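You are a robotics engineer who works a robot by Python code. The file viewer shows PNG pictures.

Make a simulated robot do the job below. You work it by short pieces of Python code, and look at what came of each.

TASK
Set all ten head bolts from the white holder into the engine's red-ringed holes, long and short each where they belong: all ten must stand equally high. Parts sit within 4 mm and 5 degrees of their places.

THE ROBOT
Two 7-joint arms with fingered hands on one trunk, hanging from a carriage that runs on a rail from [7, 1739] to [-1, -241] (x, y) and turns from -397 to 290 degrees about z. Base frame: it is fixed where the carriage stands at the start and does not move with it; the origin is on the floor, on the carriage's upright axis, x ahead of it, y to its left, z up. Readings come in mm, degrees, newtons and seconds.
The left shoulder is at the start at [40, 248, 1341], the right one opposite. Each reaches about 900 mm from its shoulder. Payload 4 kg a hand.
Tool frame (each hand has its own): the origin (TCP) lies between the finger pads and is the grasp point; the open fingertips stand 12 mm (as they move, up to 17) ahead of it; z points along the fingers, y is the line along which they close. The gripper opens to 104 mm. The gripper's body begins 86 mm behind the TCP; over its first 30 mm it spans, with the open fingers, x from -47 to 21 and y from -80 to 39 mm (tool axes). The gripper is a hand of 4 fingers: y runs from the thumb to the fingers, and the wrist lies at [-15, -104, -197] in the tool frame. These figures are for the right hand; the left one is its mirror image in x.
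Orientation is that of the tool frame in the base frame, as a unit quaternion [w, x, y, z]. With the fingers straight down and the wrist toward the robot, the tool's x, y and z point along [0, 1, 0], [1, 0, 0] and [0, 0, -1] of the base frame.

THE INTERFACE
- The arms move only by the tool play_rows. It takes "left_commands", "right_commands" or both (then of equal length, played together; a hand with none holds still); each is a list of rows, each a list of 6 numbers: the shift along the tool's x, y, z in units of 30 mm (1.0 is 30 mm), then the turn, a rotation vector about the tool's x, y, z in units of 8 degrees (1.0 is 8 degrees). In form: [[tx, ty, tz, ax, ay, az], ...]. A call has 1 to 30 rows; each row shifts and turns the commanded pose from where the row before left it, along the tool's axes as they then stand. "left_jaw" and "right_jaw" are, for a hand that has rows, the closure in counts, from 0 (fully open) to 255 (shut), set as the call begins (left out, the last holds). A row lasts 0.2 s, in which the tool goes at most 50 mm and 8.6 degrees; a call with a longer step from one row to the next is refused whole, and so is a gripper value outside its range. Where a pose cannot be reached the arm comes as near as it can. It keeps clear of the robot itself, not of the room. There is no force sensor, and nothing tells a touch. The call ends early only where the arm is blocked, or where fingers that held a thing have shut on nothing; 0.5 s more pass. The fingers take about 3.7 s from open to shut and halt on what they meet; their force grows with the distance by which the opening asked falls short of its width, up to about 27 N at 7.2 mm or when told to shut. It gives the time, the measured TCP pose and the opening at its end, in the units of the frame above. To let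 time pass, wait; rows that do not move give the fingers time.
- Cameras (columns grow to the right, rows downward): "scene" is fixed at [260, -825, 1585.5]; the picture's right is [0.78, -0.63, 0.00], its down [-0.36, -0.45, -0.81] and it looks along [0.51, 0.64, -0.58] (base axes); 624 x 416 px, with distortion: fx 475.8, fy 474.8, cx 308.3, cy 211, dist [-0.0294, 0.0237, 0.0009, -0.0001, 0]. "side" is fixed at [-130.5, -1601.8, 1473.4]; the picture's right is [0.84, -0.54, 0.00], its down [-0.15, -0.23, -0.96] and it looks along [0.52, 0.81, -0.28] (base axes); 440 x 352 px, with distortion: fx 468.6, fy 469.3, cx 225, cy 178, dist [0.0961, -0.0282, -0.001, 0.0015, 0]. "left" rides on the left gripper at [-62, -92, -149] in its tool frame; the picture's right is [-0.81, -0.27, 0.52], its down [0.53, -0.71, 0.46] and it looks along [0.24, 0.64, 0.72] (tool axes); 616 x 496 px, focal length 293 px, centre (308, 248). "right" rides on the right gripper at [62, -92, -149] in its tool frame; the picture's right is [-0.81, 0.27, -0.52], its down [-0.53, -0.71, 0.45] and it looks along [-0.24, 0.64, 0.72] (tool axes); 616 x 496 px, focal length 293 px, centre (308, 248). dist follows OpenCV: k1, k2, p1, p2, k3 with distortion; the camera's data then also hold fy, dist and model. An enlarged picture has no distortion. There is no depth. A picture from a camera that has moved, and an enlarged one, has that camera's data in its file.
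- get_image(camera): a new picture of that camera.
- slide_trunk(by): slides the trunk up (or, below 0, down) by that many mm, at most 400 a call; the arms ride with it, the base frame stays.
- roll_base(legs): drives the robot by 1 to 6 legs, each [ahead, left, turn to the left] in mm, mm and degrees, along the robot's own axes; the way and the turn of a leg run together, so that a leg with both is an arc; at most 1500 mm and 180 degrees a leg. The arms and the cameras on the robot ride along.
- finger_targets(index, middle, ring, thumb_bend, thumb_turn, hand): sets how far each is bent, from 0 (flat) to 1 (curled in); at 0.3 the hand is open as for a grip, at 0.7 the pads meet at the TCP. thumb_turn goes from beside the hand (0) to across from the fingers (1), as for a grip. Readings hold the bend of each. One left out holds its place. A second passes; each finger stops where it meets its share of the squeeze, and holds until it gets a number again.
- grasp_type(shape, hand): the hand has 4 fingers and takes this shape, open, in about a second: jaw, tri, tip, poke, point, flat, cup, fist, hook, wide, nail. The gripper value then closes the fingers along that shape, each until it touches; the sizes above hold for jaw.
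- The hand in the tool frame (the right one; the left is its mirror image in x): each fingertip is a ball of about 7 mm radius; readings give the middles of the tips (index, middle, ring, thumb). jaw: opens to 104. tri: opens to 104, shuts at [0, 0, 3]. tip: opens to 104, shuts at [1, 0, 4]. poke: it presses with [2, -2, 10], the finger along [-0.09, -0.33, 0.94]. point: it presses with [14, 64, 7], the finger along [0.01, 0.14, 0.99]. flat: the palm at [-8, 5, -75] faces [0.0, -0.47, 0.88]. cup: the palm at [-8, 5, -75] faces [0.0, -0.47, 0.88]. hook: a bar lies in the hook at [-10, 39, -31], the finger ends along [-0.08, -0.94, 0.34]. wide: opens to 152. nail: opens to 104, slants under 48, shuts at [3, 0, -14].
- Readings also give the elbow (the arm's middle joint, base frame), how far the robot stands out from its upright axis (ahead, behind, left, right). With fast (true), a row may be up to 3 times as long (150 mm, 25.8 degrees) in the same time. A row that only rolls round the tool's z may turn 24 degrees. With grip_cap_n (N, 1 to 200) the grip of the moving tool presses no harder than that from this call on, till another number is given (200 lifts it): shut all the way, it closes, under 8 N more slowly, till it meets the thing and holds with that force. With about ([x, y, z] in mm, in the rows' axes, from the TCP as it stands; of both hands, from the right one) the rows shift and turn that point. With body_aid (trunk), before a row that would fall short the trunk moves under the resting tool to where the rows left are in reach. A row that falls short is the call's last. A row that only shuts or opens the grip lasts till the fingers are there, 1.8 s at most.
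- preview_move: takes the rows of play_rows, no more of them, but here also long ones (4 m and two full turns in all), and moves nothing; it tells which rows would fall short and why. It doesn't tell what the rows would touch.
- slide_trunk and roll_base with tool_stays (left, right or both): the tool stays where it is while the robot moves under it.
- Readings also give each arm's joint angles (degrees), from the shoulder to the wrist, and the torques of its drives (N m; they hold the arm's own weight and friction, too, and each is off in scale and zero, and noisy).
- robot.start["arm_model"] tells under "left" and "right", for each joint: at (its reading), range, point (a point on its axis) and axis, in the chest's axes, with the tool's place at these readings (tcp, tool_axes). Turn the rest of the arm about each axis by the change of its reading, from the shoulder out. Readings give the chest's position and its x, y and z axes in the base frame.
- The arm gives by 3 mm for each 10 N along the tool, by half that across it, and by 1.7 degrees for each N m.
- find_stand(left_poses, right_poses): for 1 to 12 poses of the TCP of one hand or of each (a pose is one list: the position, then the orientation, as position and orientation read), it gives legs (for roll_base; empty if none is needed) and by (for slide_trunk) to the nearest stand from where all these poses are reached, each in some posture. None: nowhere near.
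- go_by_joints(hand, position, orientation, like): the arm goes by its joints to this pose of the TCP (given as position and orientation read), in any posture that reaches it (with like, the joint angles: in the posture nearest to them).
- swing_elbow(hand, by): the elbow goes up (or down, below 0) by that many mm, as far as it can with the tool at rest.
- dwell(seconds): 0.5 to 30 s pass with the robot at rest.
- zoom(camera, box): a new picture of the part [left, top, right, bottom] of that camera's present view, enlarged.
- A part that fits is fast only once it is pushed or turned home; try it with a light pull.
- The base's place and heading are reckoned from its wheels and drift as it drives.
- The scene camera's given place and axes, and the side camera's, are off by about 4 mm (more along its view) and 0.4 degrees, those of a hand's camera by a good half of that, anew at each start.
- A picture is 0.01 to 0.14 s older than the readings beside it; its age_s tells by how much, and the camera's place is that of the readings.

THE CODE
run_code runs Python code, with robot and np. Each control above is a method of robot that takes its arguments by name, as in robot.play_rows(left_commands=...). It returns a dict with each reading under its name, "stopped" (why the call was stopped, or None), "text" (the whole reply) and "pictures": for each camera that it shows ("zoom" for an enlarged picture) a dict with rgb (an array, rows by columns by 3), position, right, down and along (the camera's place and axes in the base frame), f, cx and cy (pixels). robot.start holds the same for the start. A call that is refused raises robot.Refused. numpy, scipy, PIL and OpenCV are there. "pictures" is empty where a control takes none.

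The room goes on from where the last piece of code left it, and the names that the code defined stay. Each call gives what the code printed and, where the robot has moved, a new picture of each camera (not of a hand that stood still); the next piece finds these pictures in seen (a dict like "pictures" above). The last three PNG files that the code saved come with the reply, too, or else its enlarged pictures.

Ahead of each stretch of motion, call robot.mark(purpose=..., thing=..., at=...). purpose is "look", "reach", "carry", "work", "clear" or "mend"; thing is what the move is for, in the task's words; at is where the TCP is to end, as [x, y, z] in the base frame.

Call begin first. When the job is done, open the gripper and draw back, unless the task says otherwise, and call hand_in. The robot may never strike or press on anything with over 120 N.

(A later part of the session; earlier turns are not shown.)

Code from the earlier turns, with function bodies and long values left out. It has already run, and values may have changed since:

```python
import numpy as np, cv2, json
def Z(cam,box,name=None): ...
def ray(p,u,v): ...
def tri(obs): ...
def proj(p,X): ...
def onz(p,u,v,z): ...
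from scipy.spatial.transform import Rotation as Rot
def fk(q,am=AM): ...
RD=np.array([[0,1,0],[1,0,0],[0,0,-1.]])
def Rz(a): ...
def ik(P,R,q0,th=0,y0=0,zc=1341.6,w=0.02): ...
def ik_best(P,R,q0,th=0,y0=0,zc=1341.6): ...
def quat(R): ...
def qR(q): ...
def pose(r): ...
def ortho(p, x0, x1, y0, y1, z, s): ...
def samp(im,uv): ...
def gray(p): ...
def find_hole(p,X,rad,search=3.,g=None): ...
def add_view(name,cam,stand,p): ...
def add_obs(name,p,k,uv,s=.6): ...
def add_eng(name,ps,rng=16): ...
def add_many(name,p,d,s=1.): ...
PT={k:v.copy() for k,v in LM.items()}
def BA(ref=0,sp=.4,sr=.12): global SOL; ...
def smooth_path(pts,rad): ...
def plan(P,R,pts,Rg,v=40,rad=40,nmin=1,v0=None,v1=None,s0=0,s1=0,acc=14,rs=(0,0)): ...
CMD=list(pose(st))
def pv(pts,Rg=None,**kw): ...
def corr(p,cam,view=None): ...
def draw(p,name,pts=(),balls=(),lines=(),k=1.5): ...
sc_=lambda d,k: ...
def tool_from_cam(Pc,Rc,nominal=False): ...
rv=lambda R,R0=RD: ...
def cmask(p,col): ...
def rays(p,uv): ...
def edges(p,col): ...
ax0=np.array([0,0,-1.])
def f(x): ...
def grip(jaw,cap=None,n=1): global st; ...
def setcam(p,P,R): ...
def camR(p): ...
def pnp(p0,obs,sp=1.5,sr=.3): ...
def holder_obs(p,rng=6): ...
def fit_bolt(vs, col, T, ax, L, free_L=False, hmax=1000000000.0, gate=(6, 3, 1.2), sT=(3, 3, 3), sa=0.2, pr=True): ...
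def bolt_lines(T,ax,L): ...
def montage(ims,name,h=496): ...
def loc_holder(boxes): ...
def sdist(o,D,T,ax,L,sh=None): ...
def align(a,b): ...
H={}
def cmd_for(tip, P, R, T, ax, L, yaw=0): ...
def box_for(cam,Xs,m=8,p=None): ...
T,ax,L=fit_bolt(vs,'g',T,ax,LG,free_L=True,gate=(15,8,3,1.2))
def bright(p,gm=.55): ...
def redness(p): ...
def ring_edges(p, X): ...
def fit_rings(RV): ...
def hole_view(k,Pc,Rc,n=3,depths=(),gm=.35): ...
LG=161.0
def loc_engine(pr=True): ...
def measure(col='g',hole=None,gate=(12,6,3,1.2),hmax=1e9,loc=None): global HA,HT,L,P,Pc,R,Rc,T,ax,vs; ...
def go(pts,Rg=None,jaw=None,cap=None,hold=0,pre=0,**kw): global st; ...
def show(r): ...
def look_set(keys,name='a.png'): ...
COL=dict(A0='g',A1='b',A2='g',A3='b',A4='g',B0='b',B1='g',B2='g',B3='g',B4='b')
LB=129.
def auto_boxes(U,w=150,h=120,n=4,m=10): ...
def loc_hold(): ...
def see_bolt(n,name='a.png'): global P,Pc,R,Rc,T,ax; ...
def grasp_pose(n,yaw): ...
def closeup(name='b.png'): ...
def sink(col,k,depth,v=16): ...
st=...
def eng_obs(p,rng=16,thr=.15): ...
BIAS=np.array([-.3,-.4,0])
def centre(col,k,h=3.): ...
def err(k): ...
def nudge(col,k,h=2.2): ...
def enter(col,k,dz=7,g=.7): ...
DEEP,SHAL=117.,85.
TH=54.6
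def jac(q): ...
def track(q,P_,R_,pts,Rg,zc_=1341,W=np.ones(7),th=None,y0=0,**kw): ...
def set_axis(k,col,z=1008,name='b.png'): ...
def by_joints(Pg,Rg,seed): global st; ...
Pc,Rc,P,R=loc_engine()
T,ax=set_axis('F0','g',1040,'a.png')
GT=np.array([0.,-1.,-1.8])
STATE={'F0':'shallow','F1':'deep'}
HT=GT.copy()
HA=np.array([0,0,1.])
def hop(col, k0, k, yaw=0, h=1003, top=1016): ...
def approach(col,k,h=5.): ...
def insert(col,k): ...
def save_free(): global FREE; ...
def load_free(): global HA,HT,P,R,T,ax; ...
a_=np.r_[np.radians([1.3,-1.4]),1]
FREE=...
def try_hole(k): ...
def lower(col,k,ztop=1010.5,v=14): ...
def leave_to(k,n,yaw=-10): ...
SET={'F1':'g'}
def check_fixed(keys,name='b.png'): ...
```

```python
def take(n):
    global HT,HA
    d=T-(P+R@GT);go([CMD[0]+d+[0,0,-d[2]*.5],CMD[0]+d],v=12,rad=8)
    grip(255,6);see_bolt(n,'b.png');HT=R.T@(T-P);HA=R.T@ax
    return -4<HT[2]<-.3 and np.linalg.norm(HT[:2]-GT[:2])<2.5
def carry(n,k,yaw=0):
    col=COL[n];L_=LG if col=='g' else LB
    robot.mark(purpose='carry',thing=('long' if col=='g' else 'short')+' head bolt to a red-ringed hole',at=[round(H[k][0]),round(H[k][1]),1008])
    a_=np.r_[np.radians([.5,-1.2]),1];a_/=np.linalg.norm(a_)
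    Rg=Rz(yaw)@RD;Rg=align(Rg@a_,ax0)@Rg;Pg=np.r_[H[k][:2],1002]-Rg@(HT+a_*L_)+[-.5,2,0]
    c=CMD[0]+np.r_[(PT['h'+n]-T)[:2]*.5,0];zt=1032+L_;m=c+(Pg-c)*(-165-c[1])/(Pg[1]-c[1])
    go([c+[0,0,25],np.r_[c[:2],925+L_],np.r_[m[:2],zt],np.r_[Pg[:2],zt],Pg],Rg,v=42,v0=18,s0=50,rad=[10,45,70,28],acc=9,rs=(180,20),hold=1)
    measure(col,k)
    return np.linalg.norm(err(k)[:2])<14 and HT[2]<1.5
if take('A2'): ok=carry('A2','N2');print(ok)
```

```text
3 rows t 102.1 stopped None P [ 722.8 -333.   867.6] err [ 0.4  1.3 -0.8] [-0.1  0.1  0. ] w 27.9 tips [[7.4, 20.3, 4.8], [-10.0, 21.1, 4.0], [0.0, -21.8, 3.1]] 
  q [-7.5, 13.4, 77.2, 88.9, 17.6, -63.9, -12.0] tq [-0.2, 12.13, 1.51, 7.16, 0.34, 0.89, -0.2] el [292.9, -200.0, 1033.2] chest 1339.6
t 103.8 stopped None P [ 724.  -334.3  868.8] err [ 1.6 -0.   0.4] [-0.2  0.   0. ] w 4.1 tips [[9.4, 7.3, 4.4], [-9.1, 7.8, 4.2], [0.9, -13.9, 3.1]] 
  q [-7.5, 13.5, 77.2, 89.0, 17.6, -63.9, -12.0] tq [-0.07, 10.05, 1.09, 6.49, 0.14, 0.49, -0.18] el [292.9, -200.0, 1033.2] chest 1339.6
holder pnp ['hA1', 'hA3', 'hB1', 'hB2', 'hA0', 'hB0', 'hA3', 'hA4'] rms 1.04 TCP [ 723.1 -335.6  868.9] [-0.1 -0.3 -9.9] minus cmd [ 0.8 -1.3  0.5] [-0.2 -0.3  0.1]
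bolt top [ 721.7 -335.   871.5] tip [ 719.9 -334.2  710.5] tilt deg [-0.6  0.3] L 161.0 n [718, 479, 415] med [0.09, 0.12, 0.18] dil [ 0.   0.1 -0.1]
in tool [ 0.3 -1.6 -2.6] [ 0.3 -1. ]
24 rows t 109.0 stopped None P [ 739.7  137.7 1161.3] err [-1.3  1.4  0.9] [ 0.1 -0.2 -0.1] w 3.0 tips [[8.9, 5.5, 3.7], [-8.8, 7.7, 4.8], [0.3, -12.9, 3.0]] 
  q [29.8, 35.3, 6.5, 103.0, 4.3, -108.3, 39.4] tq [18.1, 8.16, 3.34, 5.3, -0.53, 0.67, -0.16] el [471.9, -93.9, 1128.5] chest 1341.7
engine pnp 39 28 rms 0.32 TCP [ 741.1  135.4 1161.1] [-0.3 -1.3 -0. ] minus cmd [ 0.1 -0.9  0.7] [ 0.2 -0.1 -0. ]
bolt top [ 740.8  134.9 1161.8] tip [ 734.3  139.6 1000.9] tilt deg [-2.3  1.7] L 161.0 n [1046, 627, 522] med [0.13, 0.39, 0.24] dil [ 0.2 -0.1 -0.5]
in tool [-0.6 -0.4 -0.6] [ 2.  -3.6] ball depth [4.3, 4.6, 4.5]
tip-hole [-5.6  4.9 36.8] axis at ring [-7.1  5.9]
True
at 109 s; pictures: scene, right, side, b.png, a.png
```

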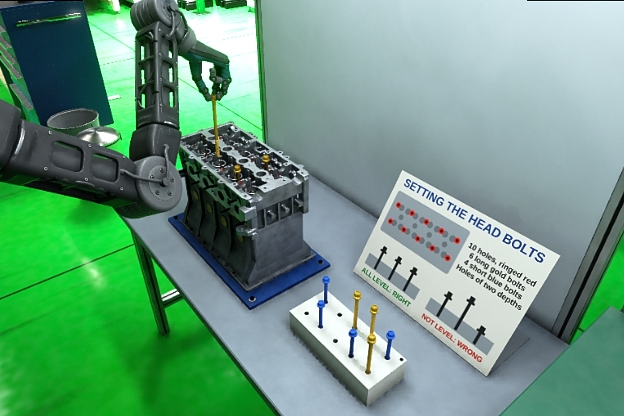

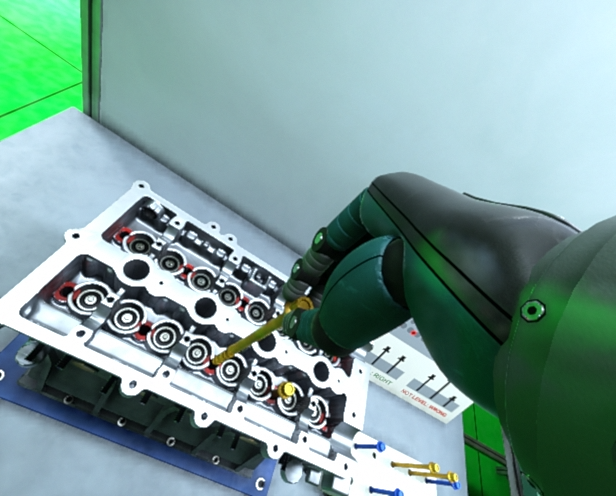

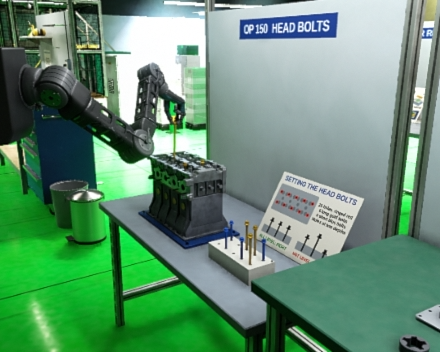

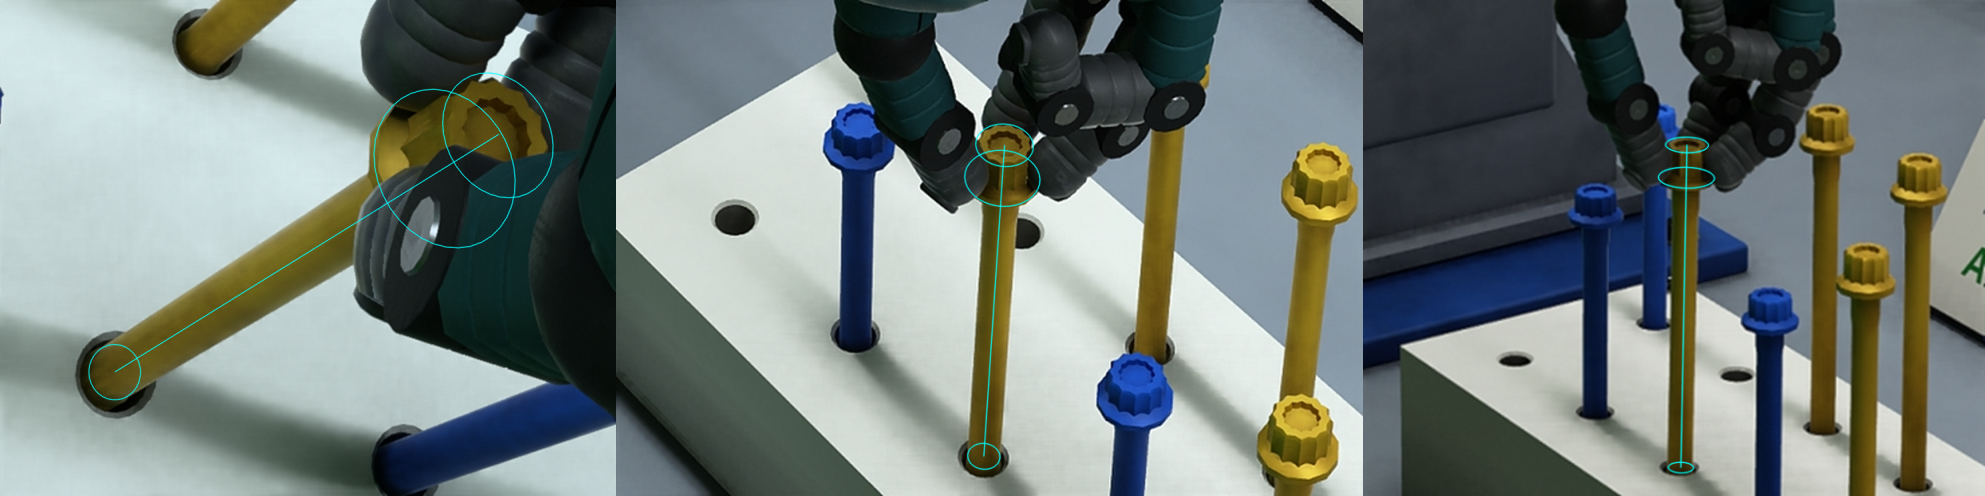

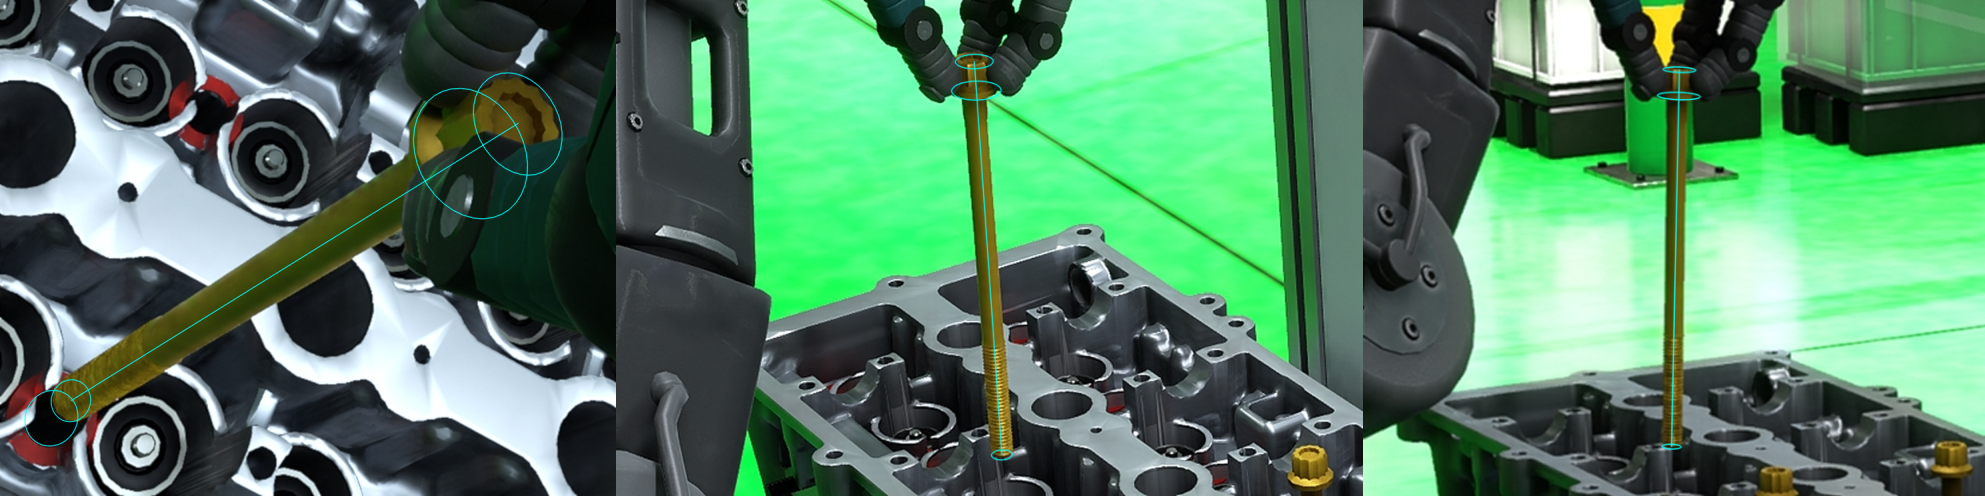

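```python
try_hole('N2')
```

```text
6 rows t 110.3 stopped None P [ 739.5  137.8 1127.5] err [-0.4  2.1 -1.3] [-0.  -0.3 -0.1] w 3.0 tips [[8.9, 5.5, 3.7], [-8.8, 7.7, 4.8], [0.3, -12.9, 3.0]] 
  q [24.9, 34.8, 5.6, 103.9, 1.6, -104.0, 41.1] tq [16.59, 7.99, 3.98, 5.35, -0.64, 0.8, -0.12] el [458.3, -109.0, 1112.0] chest 1341.7
engine pnp 34 27 rms 0.35 TCP [ 741.2  135.3 1128.8] [-2.2 -3.7  0. ] minus cmd [ 1.3 -0.5  0. ] [ 0.  -0.2  0. ]
bolt top [ 739.7  135.3 1130.7] tip [740.3 135.4 969.7] tilt deg [0.2 0.1] L 161.0 n [912, 626, 406] med [0.14, 0.31, 0.26] dil [ 0.2  0.1 -0. ]
in tool [-0.1 -1.4 -2. ] [ 2.2 -3.5] ball depth [5.6, 5.9, 5.7]
tip-hole [0.4 0.8 5.6] axis at ring [0.5 0.8]
3 rows t 111.0 stopped None P [ 738.   134.8 1125.8] err [-1.2  0.2  0.1] [-0.   0.  -0.1] w 3.2 tips [[8.9, 5.5, 3.7], [-7.9, 8.9, 4.1], [0.3, -12.9, 3.0]] 
  q [24.1, 34.8, 6.0, 104.5, 1.6, -103.9, 41.2] tq [16.48, 7.99, 3.89, 5.54, -0.68, 0.84, -0.11] el [456.7, -110.5, 1110.9] chest 1341.7
engine pnp 31 26 rms 0.33 TCP [ 739.7  133.  1126. ] [-2.1 -3.7  0. ] minus cmd [ 0.5 -1.6  0.3] [ 0.  -0.2 -0. ]
bolt top [ 738.2  133.2 1128.1] tip [739.8 135.2 967.1] tilt deg [0.6 0.7] L 161.0 n [910, 625, 406] med [0.14, 0.29, 0.23] dil [ 0.2  0.1 -0.1]
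in tool [ 0.1 -1.4 -2.2] [ 2.8 -3.1] ball depth [6.0, 5.4, 5.8]
tip-hole [-0.1  0.5  3. ] axis at ring [-0.1  0.5]
4 rows t 112.3 stopped None P [ 738.6  134.  1114.8] err [-0.4  0.1 -0.9] [-0.   0.  -0.1] w 3.2 tips [[8.9, 5.5, 3.7], [-7.9, 8.9, 4.1], [0.3, -12.9, 3.0]] 
  q [22.7, 34.4, 6.3, 104.4, 1.4, -102.7, 41.6] tq [16.37, 8.13, 3.92, 5.59, -0.65, 0.73, -0.14] el [452.4, -112.1, 1105.7] chest 1341.7
engine pnp 30 26 rms 0.34 TCP [ 739.5  131.6 1115.3] [-2.2 -3.7 -0. ] minus cmd [ 0.5 -2.3 -0.4] [ 0.  -0.2 -0. ]
bolt top [ 738.   131.8 1117.4] tip [739.8 133.7 956.4] tilt deg [0.6 0.7] L 161.0 n [827, 609, 396] med [0.11, 0.28, 0.25] dil [ 0.2  0.1 -0. ]
in tool [ 0.1 -1.4 -2.2] [ 2.8 -3. ] ball depth [6.0, 5.4, 5.8]
tip-hole [-0.1 -1.  -7.7] axis at ring [-0.2 -1. ]
== depth 7.7
6 rows t 113.9 stopped None P [ 741.7  138.8 1033.4] err [0.8 2.  0.5] [ 0.2 -0.2  0. ] w 1.9 tips [[8.9, 5.5, 3.7], [-9.7, 8.5, 4.7], [0.3, -12.9, 3.0]] 
  q [16.3, 31.4, 5.7, 99.6, -1.3, -92.8, 44.8] tq [15.3, 8.46, 4.08, 6.17, -0.91, 0.88, -0.09] el [428.3, -122.3, 1085.3] chest 1341.7
engine pnp 23 19 rms 0.41 TCP [ 743.   136.1 1033.4] [-2.6 -3.1  0.1] minus cmd [ 2.1 -0.7  0.5] [ 0.3 -0.3  0. ]
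bolt top [ 741.6  136.3 1035.3] tip [742.  132.8 874.3] tilt deg [ 0.1 -1.3] L 161.0 n [671, 485, 357] med [0.25, 0.11, 0.16] dil [0.1 0.2 0.1]
in tool [ 0.2 -1.4 -2. ] [ 1.3 -3. ] ball depth [5.5, 5.9, 5.6]
tip-hole [  2.1  -1.9 -89.8] axis at ring [1.8 0.1]
== depth 89.8 of 90.5 asked
===== N2 deep {'F0': 'shallow', 'F1': 'deep', 'N0': 'shallow', 'N1': 'deep', 'N2': 'deep'}
at 114 s; pictures: scene, right, side, a.png
```

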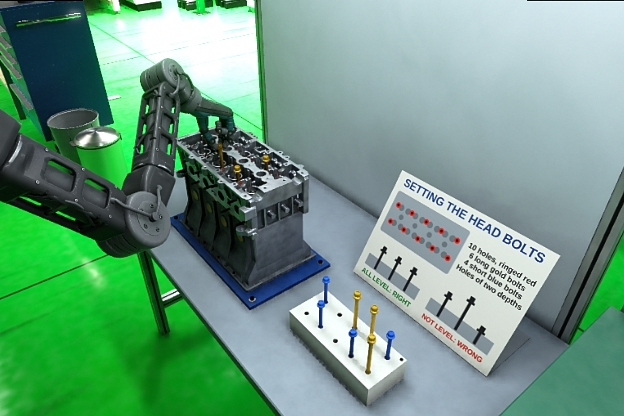

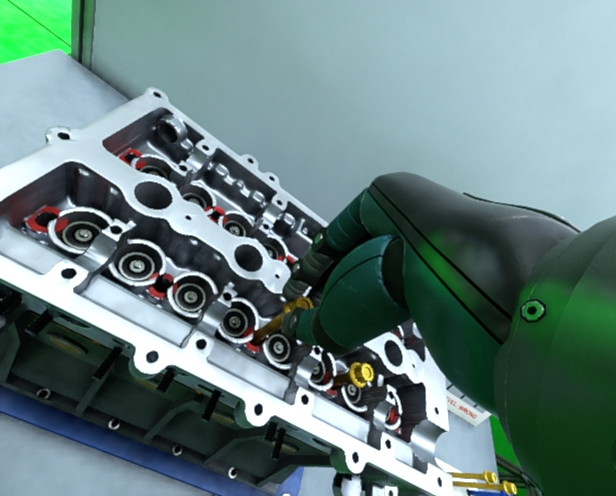

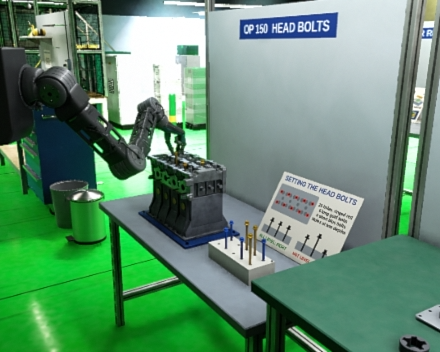

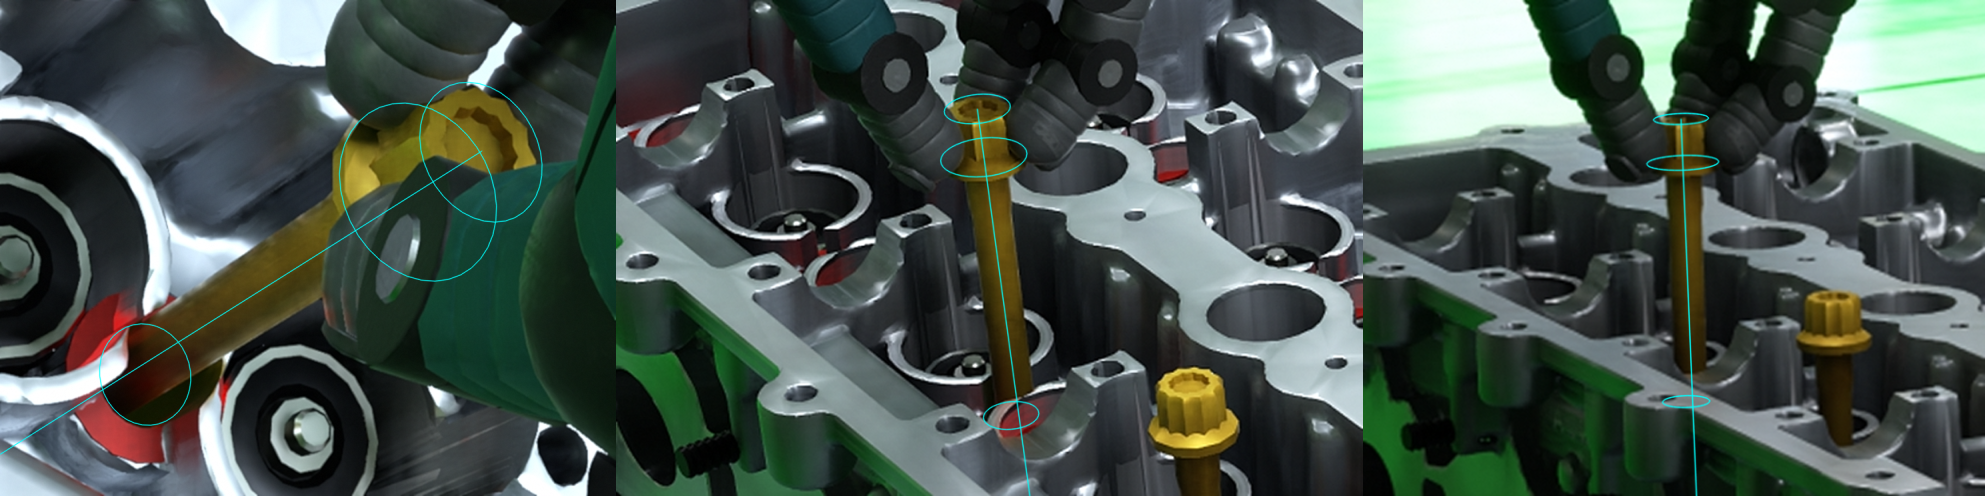

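```python
lower('g','N2');SET['N2']='g'
leave_to('N2','B2')
def sim_carry(n,k,yaw,q=None):
    L_=LG if COL[n]=='g' else LB;c=CMD[0];Pg=np.r_[H[k][:2],1010];m=c+(Pg-c)*(-165-c[1])/(Pg[1]-c[1])
    r_=track(st['right_joint angles'] if q is None else q,c,CMD[1],[np.r_[c[:2],925+L_],np.r_[m[:2],1032+L_],np.r_[Pg[:2],1032+L_],Pg],Rz(yaw)@RD,rad=[45,70,28]);print(k,yaw,r_[0].round(),round(r_[1]),r_[2].round());return r_
for k in ('F2','F3','N3'): sim_carry('B2',k,0)
```

```text
3 rows t 114.9 stopped None P [ 739.2  136.3 1008.6] err [-0.4  0.8  0.5] [-0.1  0.   0. ] w 2.0 tips [[8.9, 5.5, 3.7], [-9.7, 8.5, 4.7], [0.3, -12.9, 3.0]] 
  q [14.3, 31.3, 4.9, 98.6, -1.4, -90.5, 46.4] tq [14.69, 7.93, 3.69, 6.41, -0.85, 0.73, -0.1] el [422.8, -131.6, 1077.3] chest 1340.3
t 116.1 stopped None P [ 739.1  136.4 1008.5] err [-0.5  0.9  0.4] [-0.1  0.   0. ] w 26.2 tips [[9.1, 22.0, 4.2], [-8.3, 21.7, 3.6], [0.4, -22.1, 2.8]] 
  q [14.3, 31.3, 4.9, 98.6, -1.4, -90.5, 46.4] tq [15.03, 8.54, 3.68, 5.93, -0.65, 0.59, -0.16] el [420.2, -128.0, 1082.1] chest 1340.3
18 rows t 119.9 stopped None P [ 777.4 -332.9  892.6] err [-0.   0.2 -0.4] [ 0.1  0.2 -0.1] w 26.3 tips [[9.1, 22.0, 4.2], [-8.3, 21.7, 3.6], [0.4, -22.1, 2.8]] 
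  q [-18.5, 27.4, 65.2, 80.4, 26.2, -60.1, 3.7] tq [-0.02, 13.26, 3.63, 6.85, -0.09, 0.85, -0.1] el [326.8, -273.3, 1076.7] chest 1340.2
bolt top [ 739.8  136.1 1007.7] tip [740.5 136.3 846.8] tilt deg [0.3 0.1] L 161.0 n [288, 192] med [0.15, 0.23] dil [0.2 0. ]
N2 == top z 1007.7 [-0.1  1.4]
holder pnp ['hA3', 'hB1', 'hB2', 'hA0', 'hB0', 'hA2', 'hA3', 'hB2', 'hB4'] rms 0.99 TCP [ 776.8 -334.5  892.7] [ 0.3 -0.  -9.9] minus cmd [-0.7 -1.4 -0.3] [ 0.3 -0.1  0.1]
bolt top [ 775.7 -335.3  871.8] tip [ 776.  -334.9  710.8] tilt deg [0.1 0.1] L 161.0 n [772, 528, 436] med [0.09, 0.11, 0.33] dil [-0.  0. -0.]
in tool [-1.1 -0.9 20.8] [-0.1  0.1]
F2 0 [ 29.  54. -20.  79.  26. -77.  59.] 16 [ 505. -162. 1182.]
F3 0 [ 43.  44. -28.  67.  19. -77.  59.] 15 [ 508.  -83. 1180.]
N3 0 [ 33.  47. -27.  87.  19. -87.  68.] 8 [ 497. -122. 1161.]
at 120 s; pictures: scene, right, side, b.png, a.png
```

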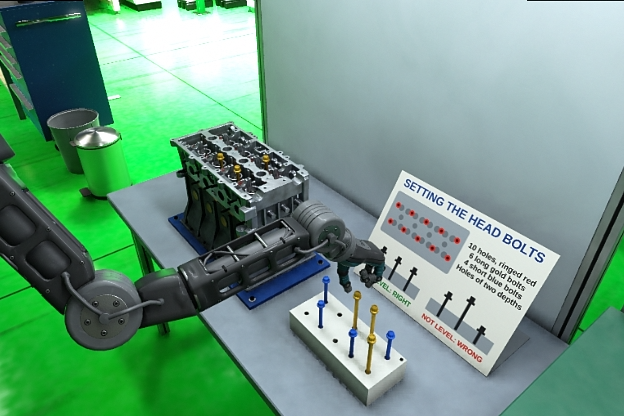

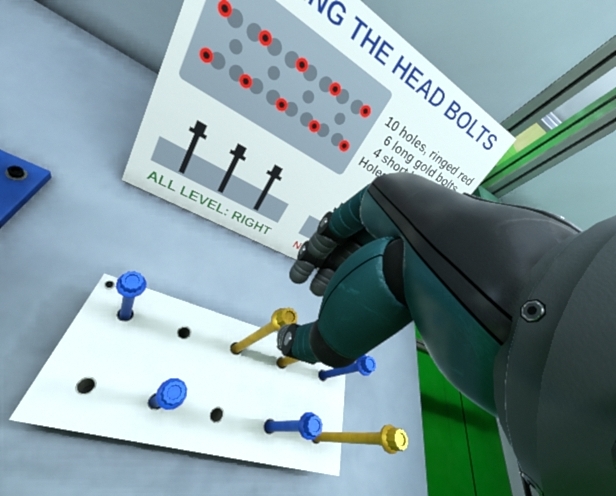

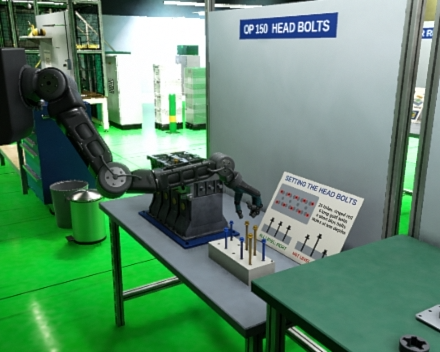

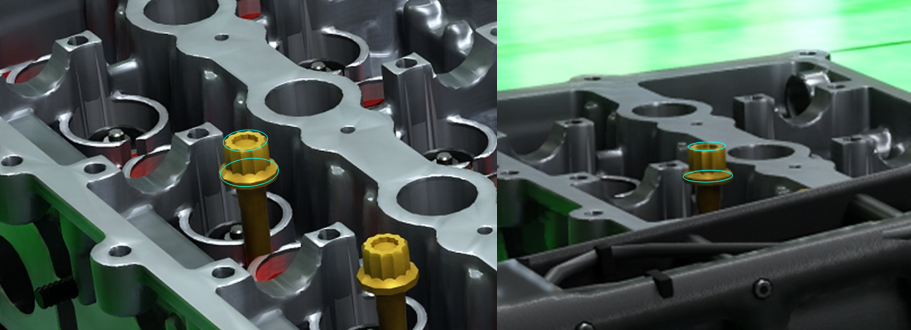

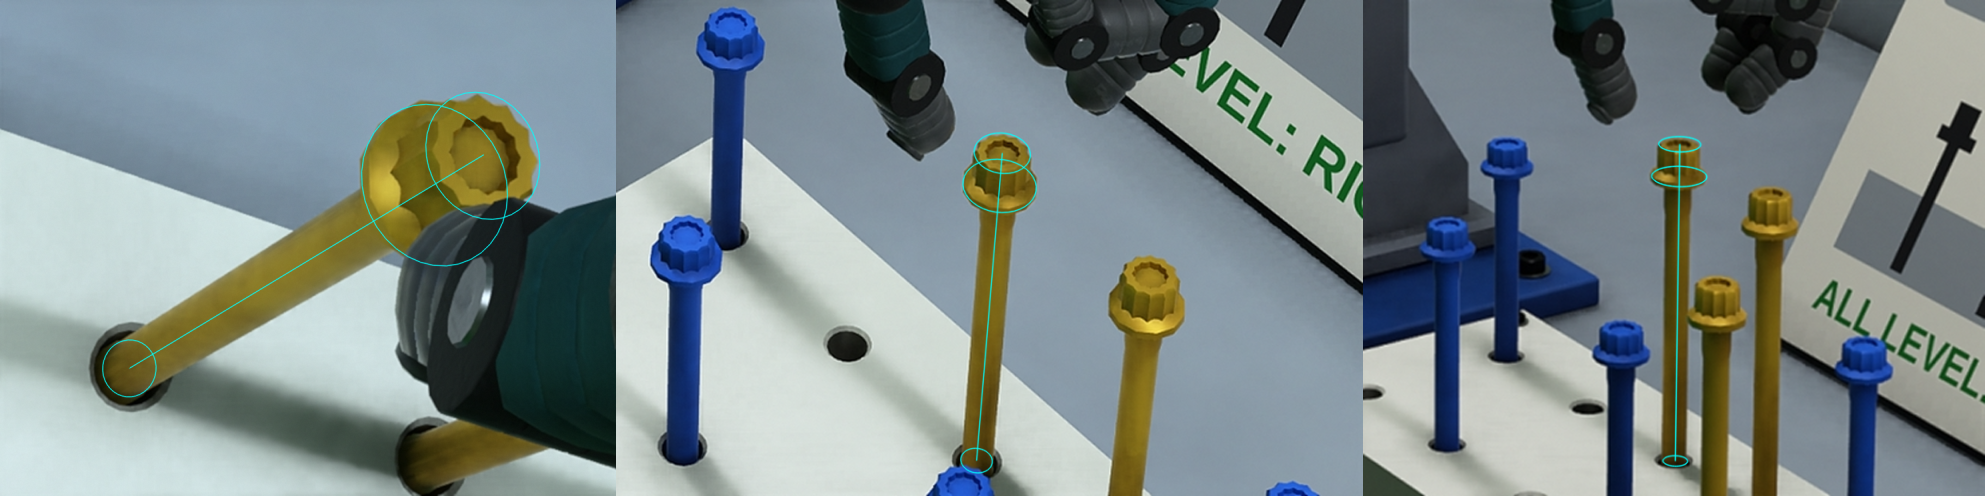

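```python
BIAS=np.array([-.1,-.1,0])
if take('B2') and carry('B2','F2'): try_hole('F2')
```

```text
3 rows t 120.9 stopped None P [ 776.7 -332.8  870.6] err [-0.7  1.2  0.3] [ 0.1  0.2 -0.1] w 26.3 tips [[9.1, 22.0, 4.2], [-8.3, 21.7, 3.6], [0.4, -22.1, 2.8]] 
  q [-17.7, 27.0, 64.3, 77.3, 26.0, -56.9, 2.8] tq [-0.13, 13.26, 3.64, 6.82, -0.06, 0.85, -0.1] el [323.4, -268.1, 1074.2] chest 1340.2
t 122.4 stopped None P [ 777.1 -333.1  870.3] err [-0.3  0.9 -0. ] [ 0.   0.2 -0.1] w 5.2 tips [[9.8, 7.8, 3.7], [-8.8, 11.5, 4.8], [0.1, -10.9, 3.1]] 
  q [-17.7, 27.1, 64.2, 77.2, 25.9, -56.8, 2.8] tq [0.07, 13.11, 3.51, 6.55, 0.05, 0.76, -0.14] el [325.2, -271.6, 1073.8] chest 1340.2
holder pnp ['hA3', 'hB4', 'hB0', 'hB1', 'hA0'] rms 1.14 TCP [ 777.4 -335.3  870.6] [ 0.2 -0.1 -9.9] minus cmd [ 0.  -1.3  0.2] [ 0.2 -0.1  0.1]
bolt top [ 778.1 -335.8  872.3] tip [ 776.3 -334.8  711.3] tilt deg [-0.6  0.3] L 161.0 n [693, 487, 406] med [0.08, 0.15, 0.34] dil [0. 0. 0.]
in tool [-0.3  0.7 -1.7] [ 0.1 -0.7]
24 rows t 127.4 stopped None P [ 821.6  137.  1161.7] err [0.9 0.5 0.4] [-0.1  0.1 -0. ] w 5.7 tips [[9.8, 7.8, 3.7], [-9.3, 11.6, 4.3], [0.4, -10.1, 3.2]] 
  q [42.6, 56.5, -17.7, 84.8, 27.7, -93.4, 51.7] tq [17.85, 9.31, 6.54, 3.99, -0.78, 0.73, -0.11] el [529.4, -143.3, 1222.6] chest 1340.7
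engine pnp 21 18 rms 0.43 TCP [ 821.1  135.1 1162.7] [-0.6 -1.2  0.1] minus cmd [ 0.4 -1.4  1.4] [-0.1 -0.   0.1]
bolt top [ 823.1  133.9 1162.4] tip [ 813.9  141.4 1001.9] tilt deg [-3.3  2.7] L 161.0 n [981, 653, 527] med [0.12, 0.26, 0.36] dil [ 0.2 -0.3 -0.5]
in tool [-1.2  2.1  0.3] [ 3.3 -4.5] ball depth [3.5, 2.7, 3.9]
tip-hole [-8.   7.2 37.7] axis at ring [-10.1   9. ]
6 rows t 128.7 stopped None P [ 818.9  136.4 1130.1] err [-0.4 -0.3  1.3] [ 0.   0.  -0.1] w 5.7 tips [[9.8, 7.8, 3.7], [-9.3, 11.6, 4.3], [0.4, -10.1, 3.2]] 
  q [38.3, 56.7, -19.2, 86.8, 23.8, -90.5, 54.6] tq [17.57, 9.44, 6.77, 3.75, -0.81, 0.67, -0.14] el [519.4, -151.6, 1210.5] chest 1340.7
engine pnp 19 17 rms 0.36 TCP [ 819.8  134.9 1130.9] [-3.2 -4.5  0. ] minus cmd [ 0.5 -1.8  2.1] [-0.1 -0.1  0. ]
bolt top [ 821.   134.1 1132. ] tip [820.9 135.  971. ] tilt deg [-0.   0.3] L 161.0 n [894, 664, 427] med [0.13, 0.35, 0.28] dil [ 0.1  0.  -0. ]
in tool [-0.8  1.3 -0.9] [ 3.5 -4.6] ball depth [4.7, 3.8, 5.1]
tip-hole [-1.   0.8  6.8] axis at ring [-1.   0.9]
6 rows t 130.2 stopped None P [ 818.8  136.5 1115.5] err [-1.1  0.4  0.5] [ 0.1  0.1 -0.1] w 5.7 tips [[9.8, 7.8, 3.7], [-9.3, 11.6, 4.3], [0.4, -10.1, 3.2]] 
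  q [36.6, 56.6, -19.1, 86.6, 23.4, -89.1, 55.5] tq [17.73, 9.85, 6.9, 3.87, -0.94, 0.65, -0.09] el [520.1, -154.6, 1209.0] chest 1340.7
engine pnp 23 17 rms 0.35 TCP [ 820.   134.5 1116.6] [-3.2 -4.6  0.1] minus cmd [ 0.1 -1.6  1.7] [-0.  -0.1  0.1]
bolt top [ 821.5  133.5 1117.6] tip [821.9 135.1 956.6] tilt deg [0.2 0.5] L 161.0 n [807, 634, 469] med [0.11, 0.28, 0.33] dil [ 0.1  0.1 -0.2]
in tool [-1.   1.5 -0.8] [ 3.8 -4.4] ball depth [4.7, 3.7, 5.0]
tip-hole [ 0.1  0.9 -7.5] axis at ring [0.  0.8]
== depth 7.5
6 rows t 131.8 stopped None P [ 820.2  135.5 1031.9] err [-0.1 -1.2 -0.1] [0.1 0.  0.1] w 5.7 tips [[9.8, 7.8, 3.7], [-9.3, 11.6, 4.3], [0.4, -10.1, 3.2]] 
  q [30.3, 54.8, -21.6, 83.0, 20.8, -80.6, 60.0] tq [16.97, 11.08, 7.09, 4.22, -0.83, 0.57, -0.09] el [508.9, -159.7, 1185.7] chest 1340.4
engine pnp 14 13 rms 0.30 TCP [ 820.5  133.9 1032.5] [-3.7 -4.4  0.1] minus cmd [ 0.2 -2.8  0.5] [ 0.1 -0.1  0.1]
bolt top [ 821.8  133.2 1033.6] tip [822.7 133.6 872.6] tilt deg [0.3 0.1] L 161.0 n [708, 479, 320] med [0.25, 0.14, 0.15] dil [0.1 0.1 0.1]
in tool [-0.8  1.4 -1. ] [ 3.8 -4.1] ball depth [4.9, 4.0, 5.1]
tip-hole [  0.8  -0.6 -91.5] axis at ring [ 0.3 -0.8]
== depth 91.5 of 90.5 asked
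===== F2 deep {'F0': 'shallow', 'F1': 'deep', 'N0': 'shallow', 'N1': 'deep', 'N2': 'deep', 'F2': 'deep'}
at 132 s; pictures: scene, right, side, b.png, a.png
```

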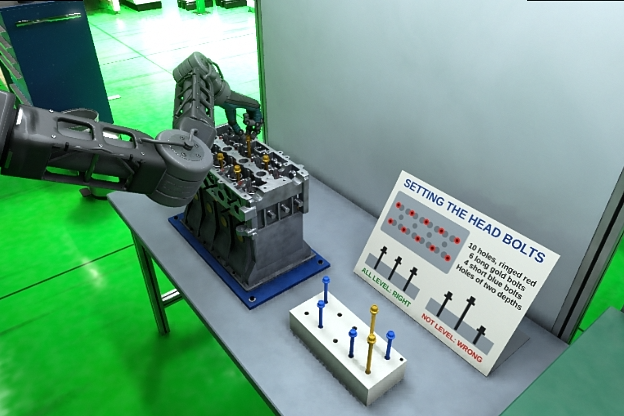

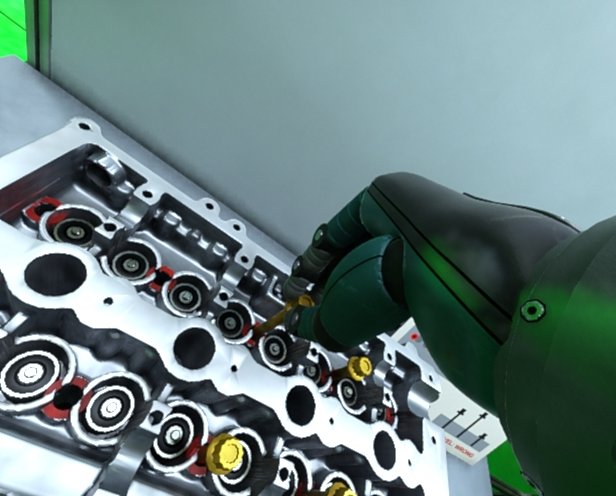

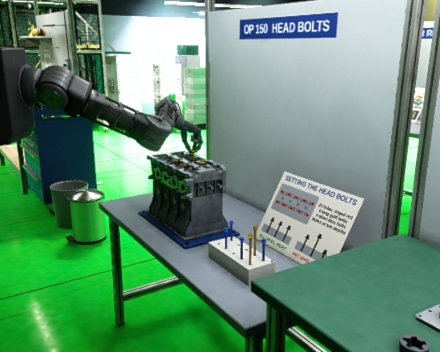

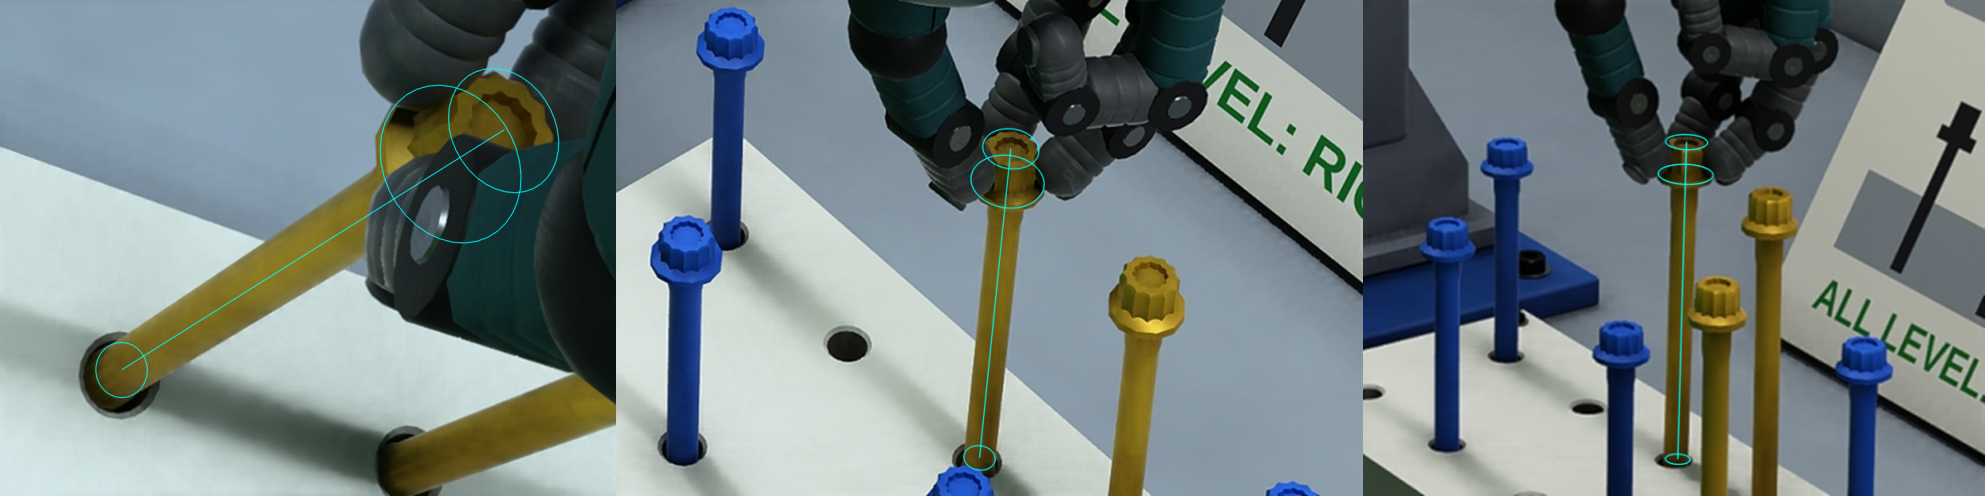

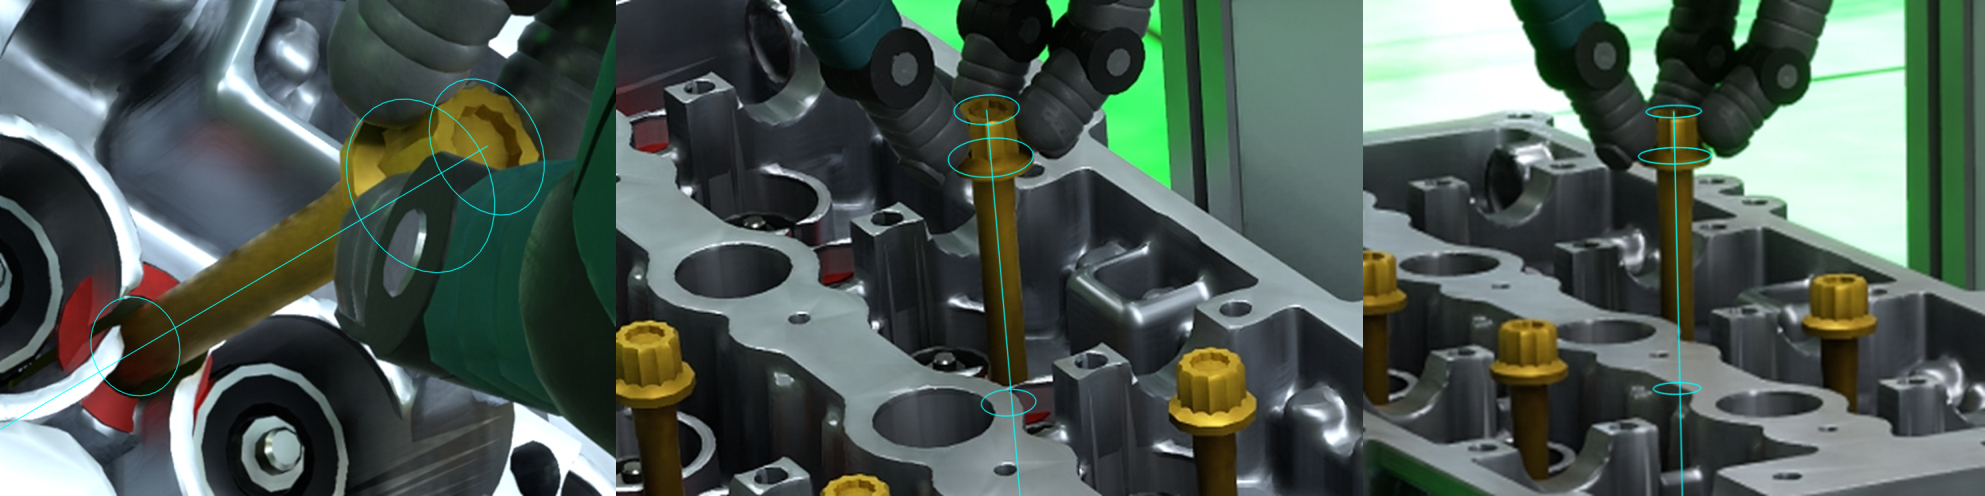

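```python
lower('g','F2');SET['F2']='g'
def return_options(n,yaw=-10,seed=[10,22,88,80,2,-70,-25.]):
    Pg,Rg=grasp_pose(n,yaw)
    for z0 in (1070,1100):
        qa,_,_=track(st['right_joint angles'],CMD[0],CMD[1],[np.r_[CMD[0][:2],z0]],CMD[1])
        for z1 in (Pg[2]+30,980,1040):
            qb,e,el=ik(np.r_[Pg[:2],z1],Rg,np.array(seed),TH)
            path=np.array([Rz(TH)@fk(qa*(1-t)+qb*t)[0]+[0,0,1341] for t in np.linspace(0,1,41)])
            print(z0,round(z1),qb.round(),el.round(),'min z over engine',path[path[:,1]>-170,2].min().round(),'x',path[:,0].min().round(),path[:,0].max().round())
return_options('B3')
```

```text
3 rows t 132.9 stopped None P [ 819.3  136.5 1009.7] err [-1.1 -1.   0.8] [0.1 0.  0.1] w 5.7 tips [[9.8, 7.8, 3.7], [-9.3, 11.6, 4.3], [0.4, -10.1, 3.2]] 
  q [29.2, 53.6, -22.2, 81.2, 19.4, -78.3, 61.0] tq [16.8, 10.68, 6.82, 4.33, -0.96, 0.59, -0.09] el [504.5, -158.5, 1179.1] chest 1340.4
1070 898 [  9.  26.  90.  74.   8. -67. -30.] [ 389. -172. 1066.] min z over engine 1053.0 x 777.0 911.0
1070 980 [ 11.  29.  89.  83.   6. -79. -27.] [ 403. -175. 1076.] min z over engine 1070.0 x 777.0 897.0
1070 1040 [ 12.  32.  88.  87.   5. -86. -25.] [ 420. -183. 1090.] min z over engine 1070.0 x 777.0 890.0
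1100 898 [  9.  26.  90.  74.   8. -67. -30.] [ 389. -172. 1066.] min z over engine 1061.0 x 777.0 910.0
1100 980 [ 11.  29.  89.  83.   6. -79. -27.] [ 403. -175. 1076.] min z over engine 1100.0 x 777.0 896.0
1100 1040 [ 12.  32.  88.  87.   5. -86. -25.] [ 420. -183. 1090.] min z over engine 1100.0 x 777.0 888.0
at 133 s; pictures: scene, right, side
```

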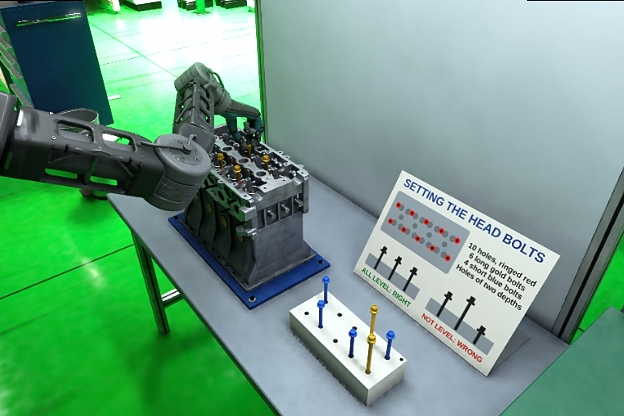

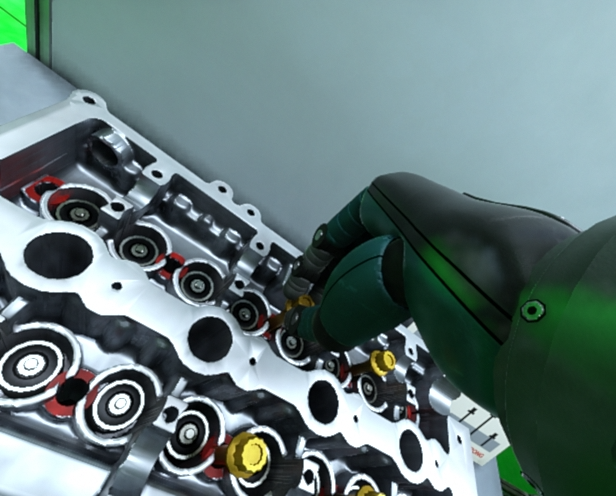

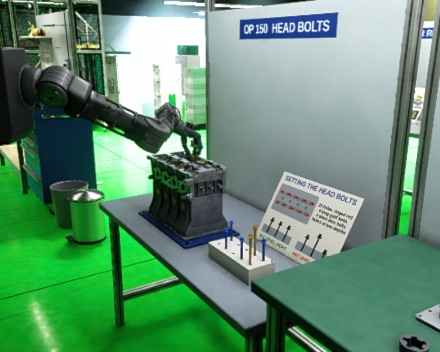

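```python
def by_joints(Pg,Rg,seed):
    global st
    qb,e,el=ik(Pg,Rg,np.array(seed,float),TH);qa=np.array(st['right_joint angles'])
    path=np.array([Rz(TH)@fk(qa*(1-t)+qb*t)[0]+[0,0,1341] for t in np.linspace(0,1,41)]);print(qb,path[::8].round().tolist())
    assert e<.5 and all((p[2]>1050) or (p[1]<-150 and p[2]>1020) or (p[1]<-215 and p[2]>890) for p in path)
    st=robot.go_by_joints(hand='right',position=[float(x) for x in Pg],orientation=quat(Rg),like=[float(x) for x in qb]);CMD[0]=np.array(Pg,float);CMD[1]=Rg;show(st)
def leave_joints(k,n,yaw=-10,seed=[10,22,88,80,2,-70,-25.],up=32):
    robot.mark(purpose='clear',thing='head bolt set in its hole',at=[round(CMD[0][0]),round(CMD[0][1]),1075])
    go([np.r_[CMD[0][:2],1075]],jaw=188,pre=1,v=30)
    Pg,Rg=grasp_pose(n,yaw);Pg=Pg+[0,1.2,0]
    robot.mark(purpose='reach',thing=('long' if COL[n]=='g' else 'short')+' head bolt in the white holder',at=[float(x) for x in Pg.round()])
    by_joints(Pg+[0,0,up],Rg,seed)
    check_fixed([k]);see_bolt(n)
leave_joints('F2','B3')
for k in ('F3','N3'): sim_carry('B3',k,0)
```

```text
6 rows t 135.4 stopped None P [ 820.5  139.  1077.6] err [0.1 1.5 2.6] [ 0.1 -0.1  0. ] w 25.4 tips [[9.0, 20.2, 3.3], [-9.5, 21.2, 3.7], [0.4, -21.1, 2.9]] 
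  q [34.0, 55.2, -20.3, 84.6, 21.8, -85.3, 57.1] tq [16.73, 10.32, 6.69, 4.06, -0.7, 0.43, -0.13] el [515.4, -152.9, 1200.3] chest 1340.4
[  9.5  25.5  90.2  74.6   7.7 -67.2 -29.4] [[820.0, 140.0, 1077.0], [861.0, 106.0, 1118.0], [897.0, 21.0, 1121.0], [909.0, -101.0, 1080.0], [874.0, -243.0, 1001.0], [777.0, -383.0, 900.0]]
t 139.3 stopped None P [ 777.5 -383.2  899.6] err [ 0.4  0.  -0.5] [ 0.2 -0.1 -0.1] w 25.4 tips [[9.0, 20.2, 3.3], [-9.5, 21.2, 3.7], [0.4, -21.1, 2.9]] 
  q [8.2, 25.7, 89.4, 74.7, 8.8, -67.4, -28.0] tq [3.3, 14.73, -1.56, 7.27, 0.31, 0.62, -0.11] el [384.8, -176.9, 1065.3] chest 1340.3
bolt top [ 822.5  132.7 1008.2] tip [824.3 132.6 847.2] tilt deg [ 0.6 -0. ] L 161.0 n [278, 142] med [0.17, 0.18] dil [0.1 0.2]
F2 == top z 1008.2 [ 0.6 -1.5]
holder pnp ['hA3', 'hA4', 'hB2', 'hB4', 'hA1', 'hB0', 'hB1'] rms 1.17 TCP [ 776.9 -385.6  900. ] [  0.3  -0.  -10.2] minus cmd [-0.2 -2.4 -0.1] [ 0.3 -0.1 -0.2]
bolt top [ 775.7 -385.1  871.6] tip [ 775.3 -384.6  710.6] tilt deg [-0.1  0.2] L 161.0 n [788, 471, 452] med [0.09, 0.19, 0.2] dil [-0.   0.  -0.1]
in tool [ 0.1 -1.3 28.4] [-0.2 -0.2]
F3 0 [ 39.  18.  13.  67. -16. -78.  34.] 7 [ 436.    5. 1121.]
N3 0 [ 28.  12.  12.  87. -18. -87.  36.] 2 [ 386.  -12. 1075.]
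at 139 s; pictures: scene, right, side, b.png, a.png
```

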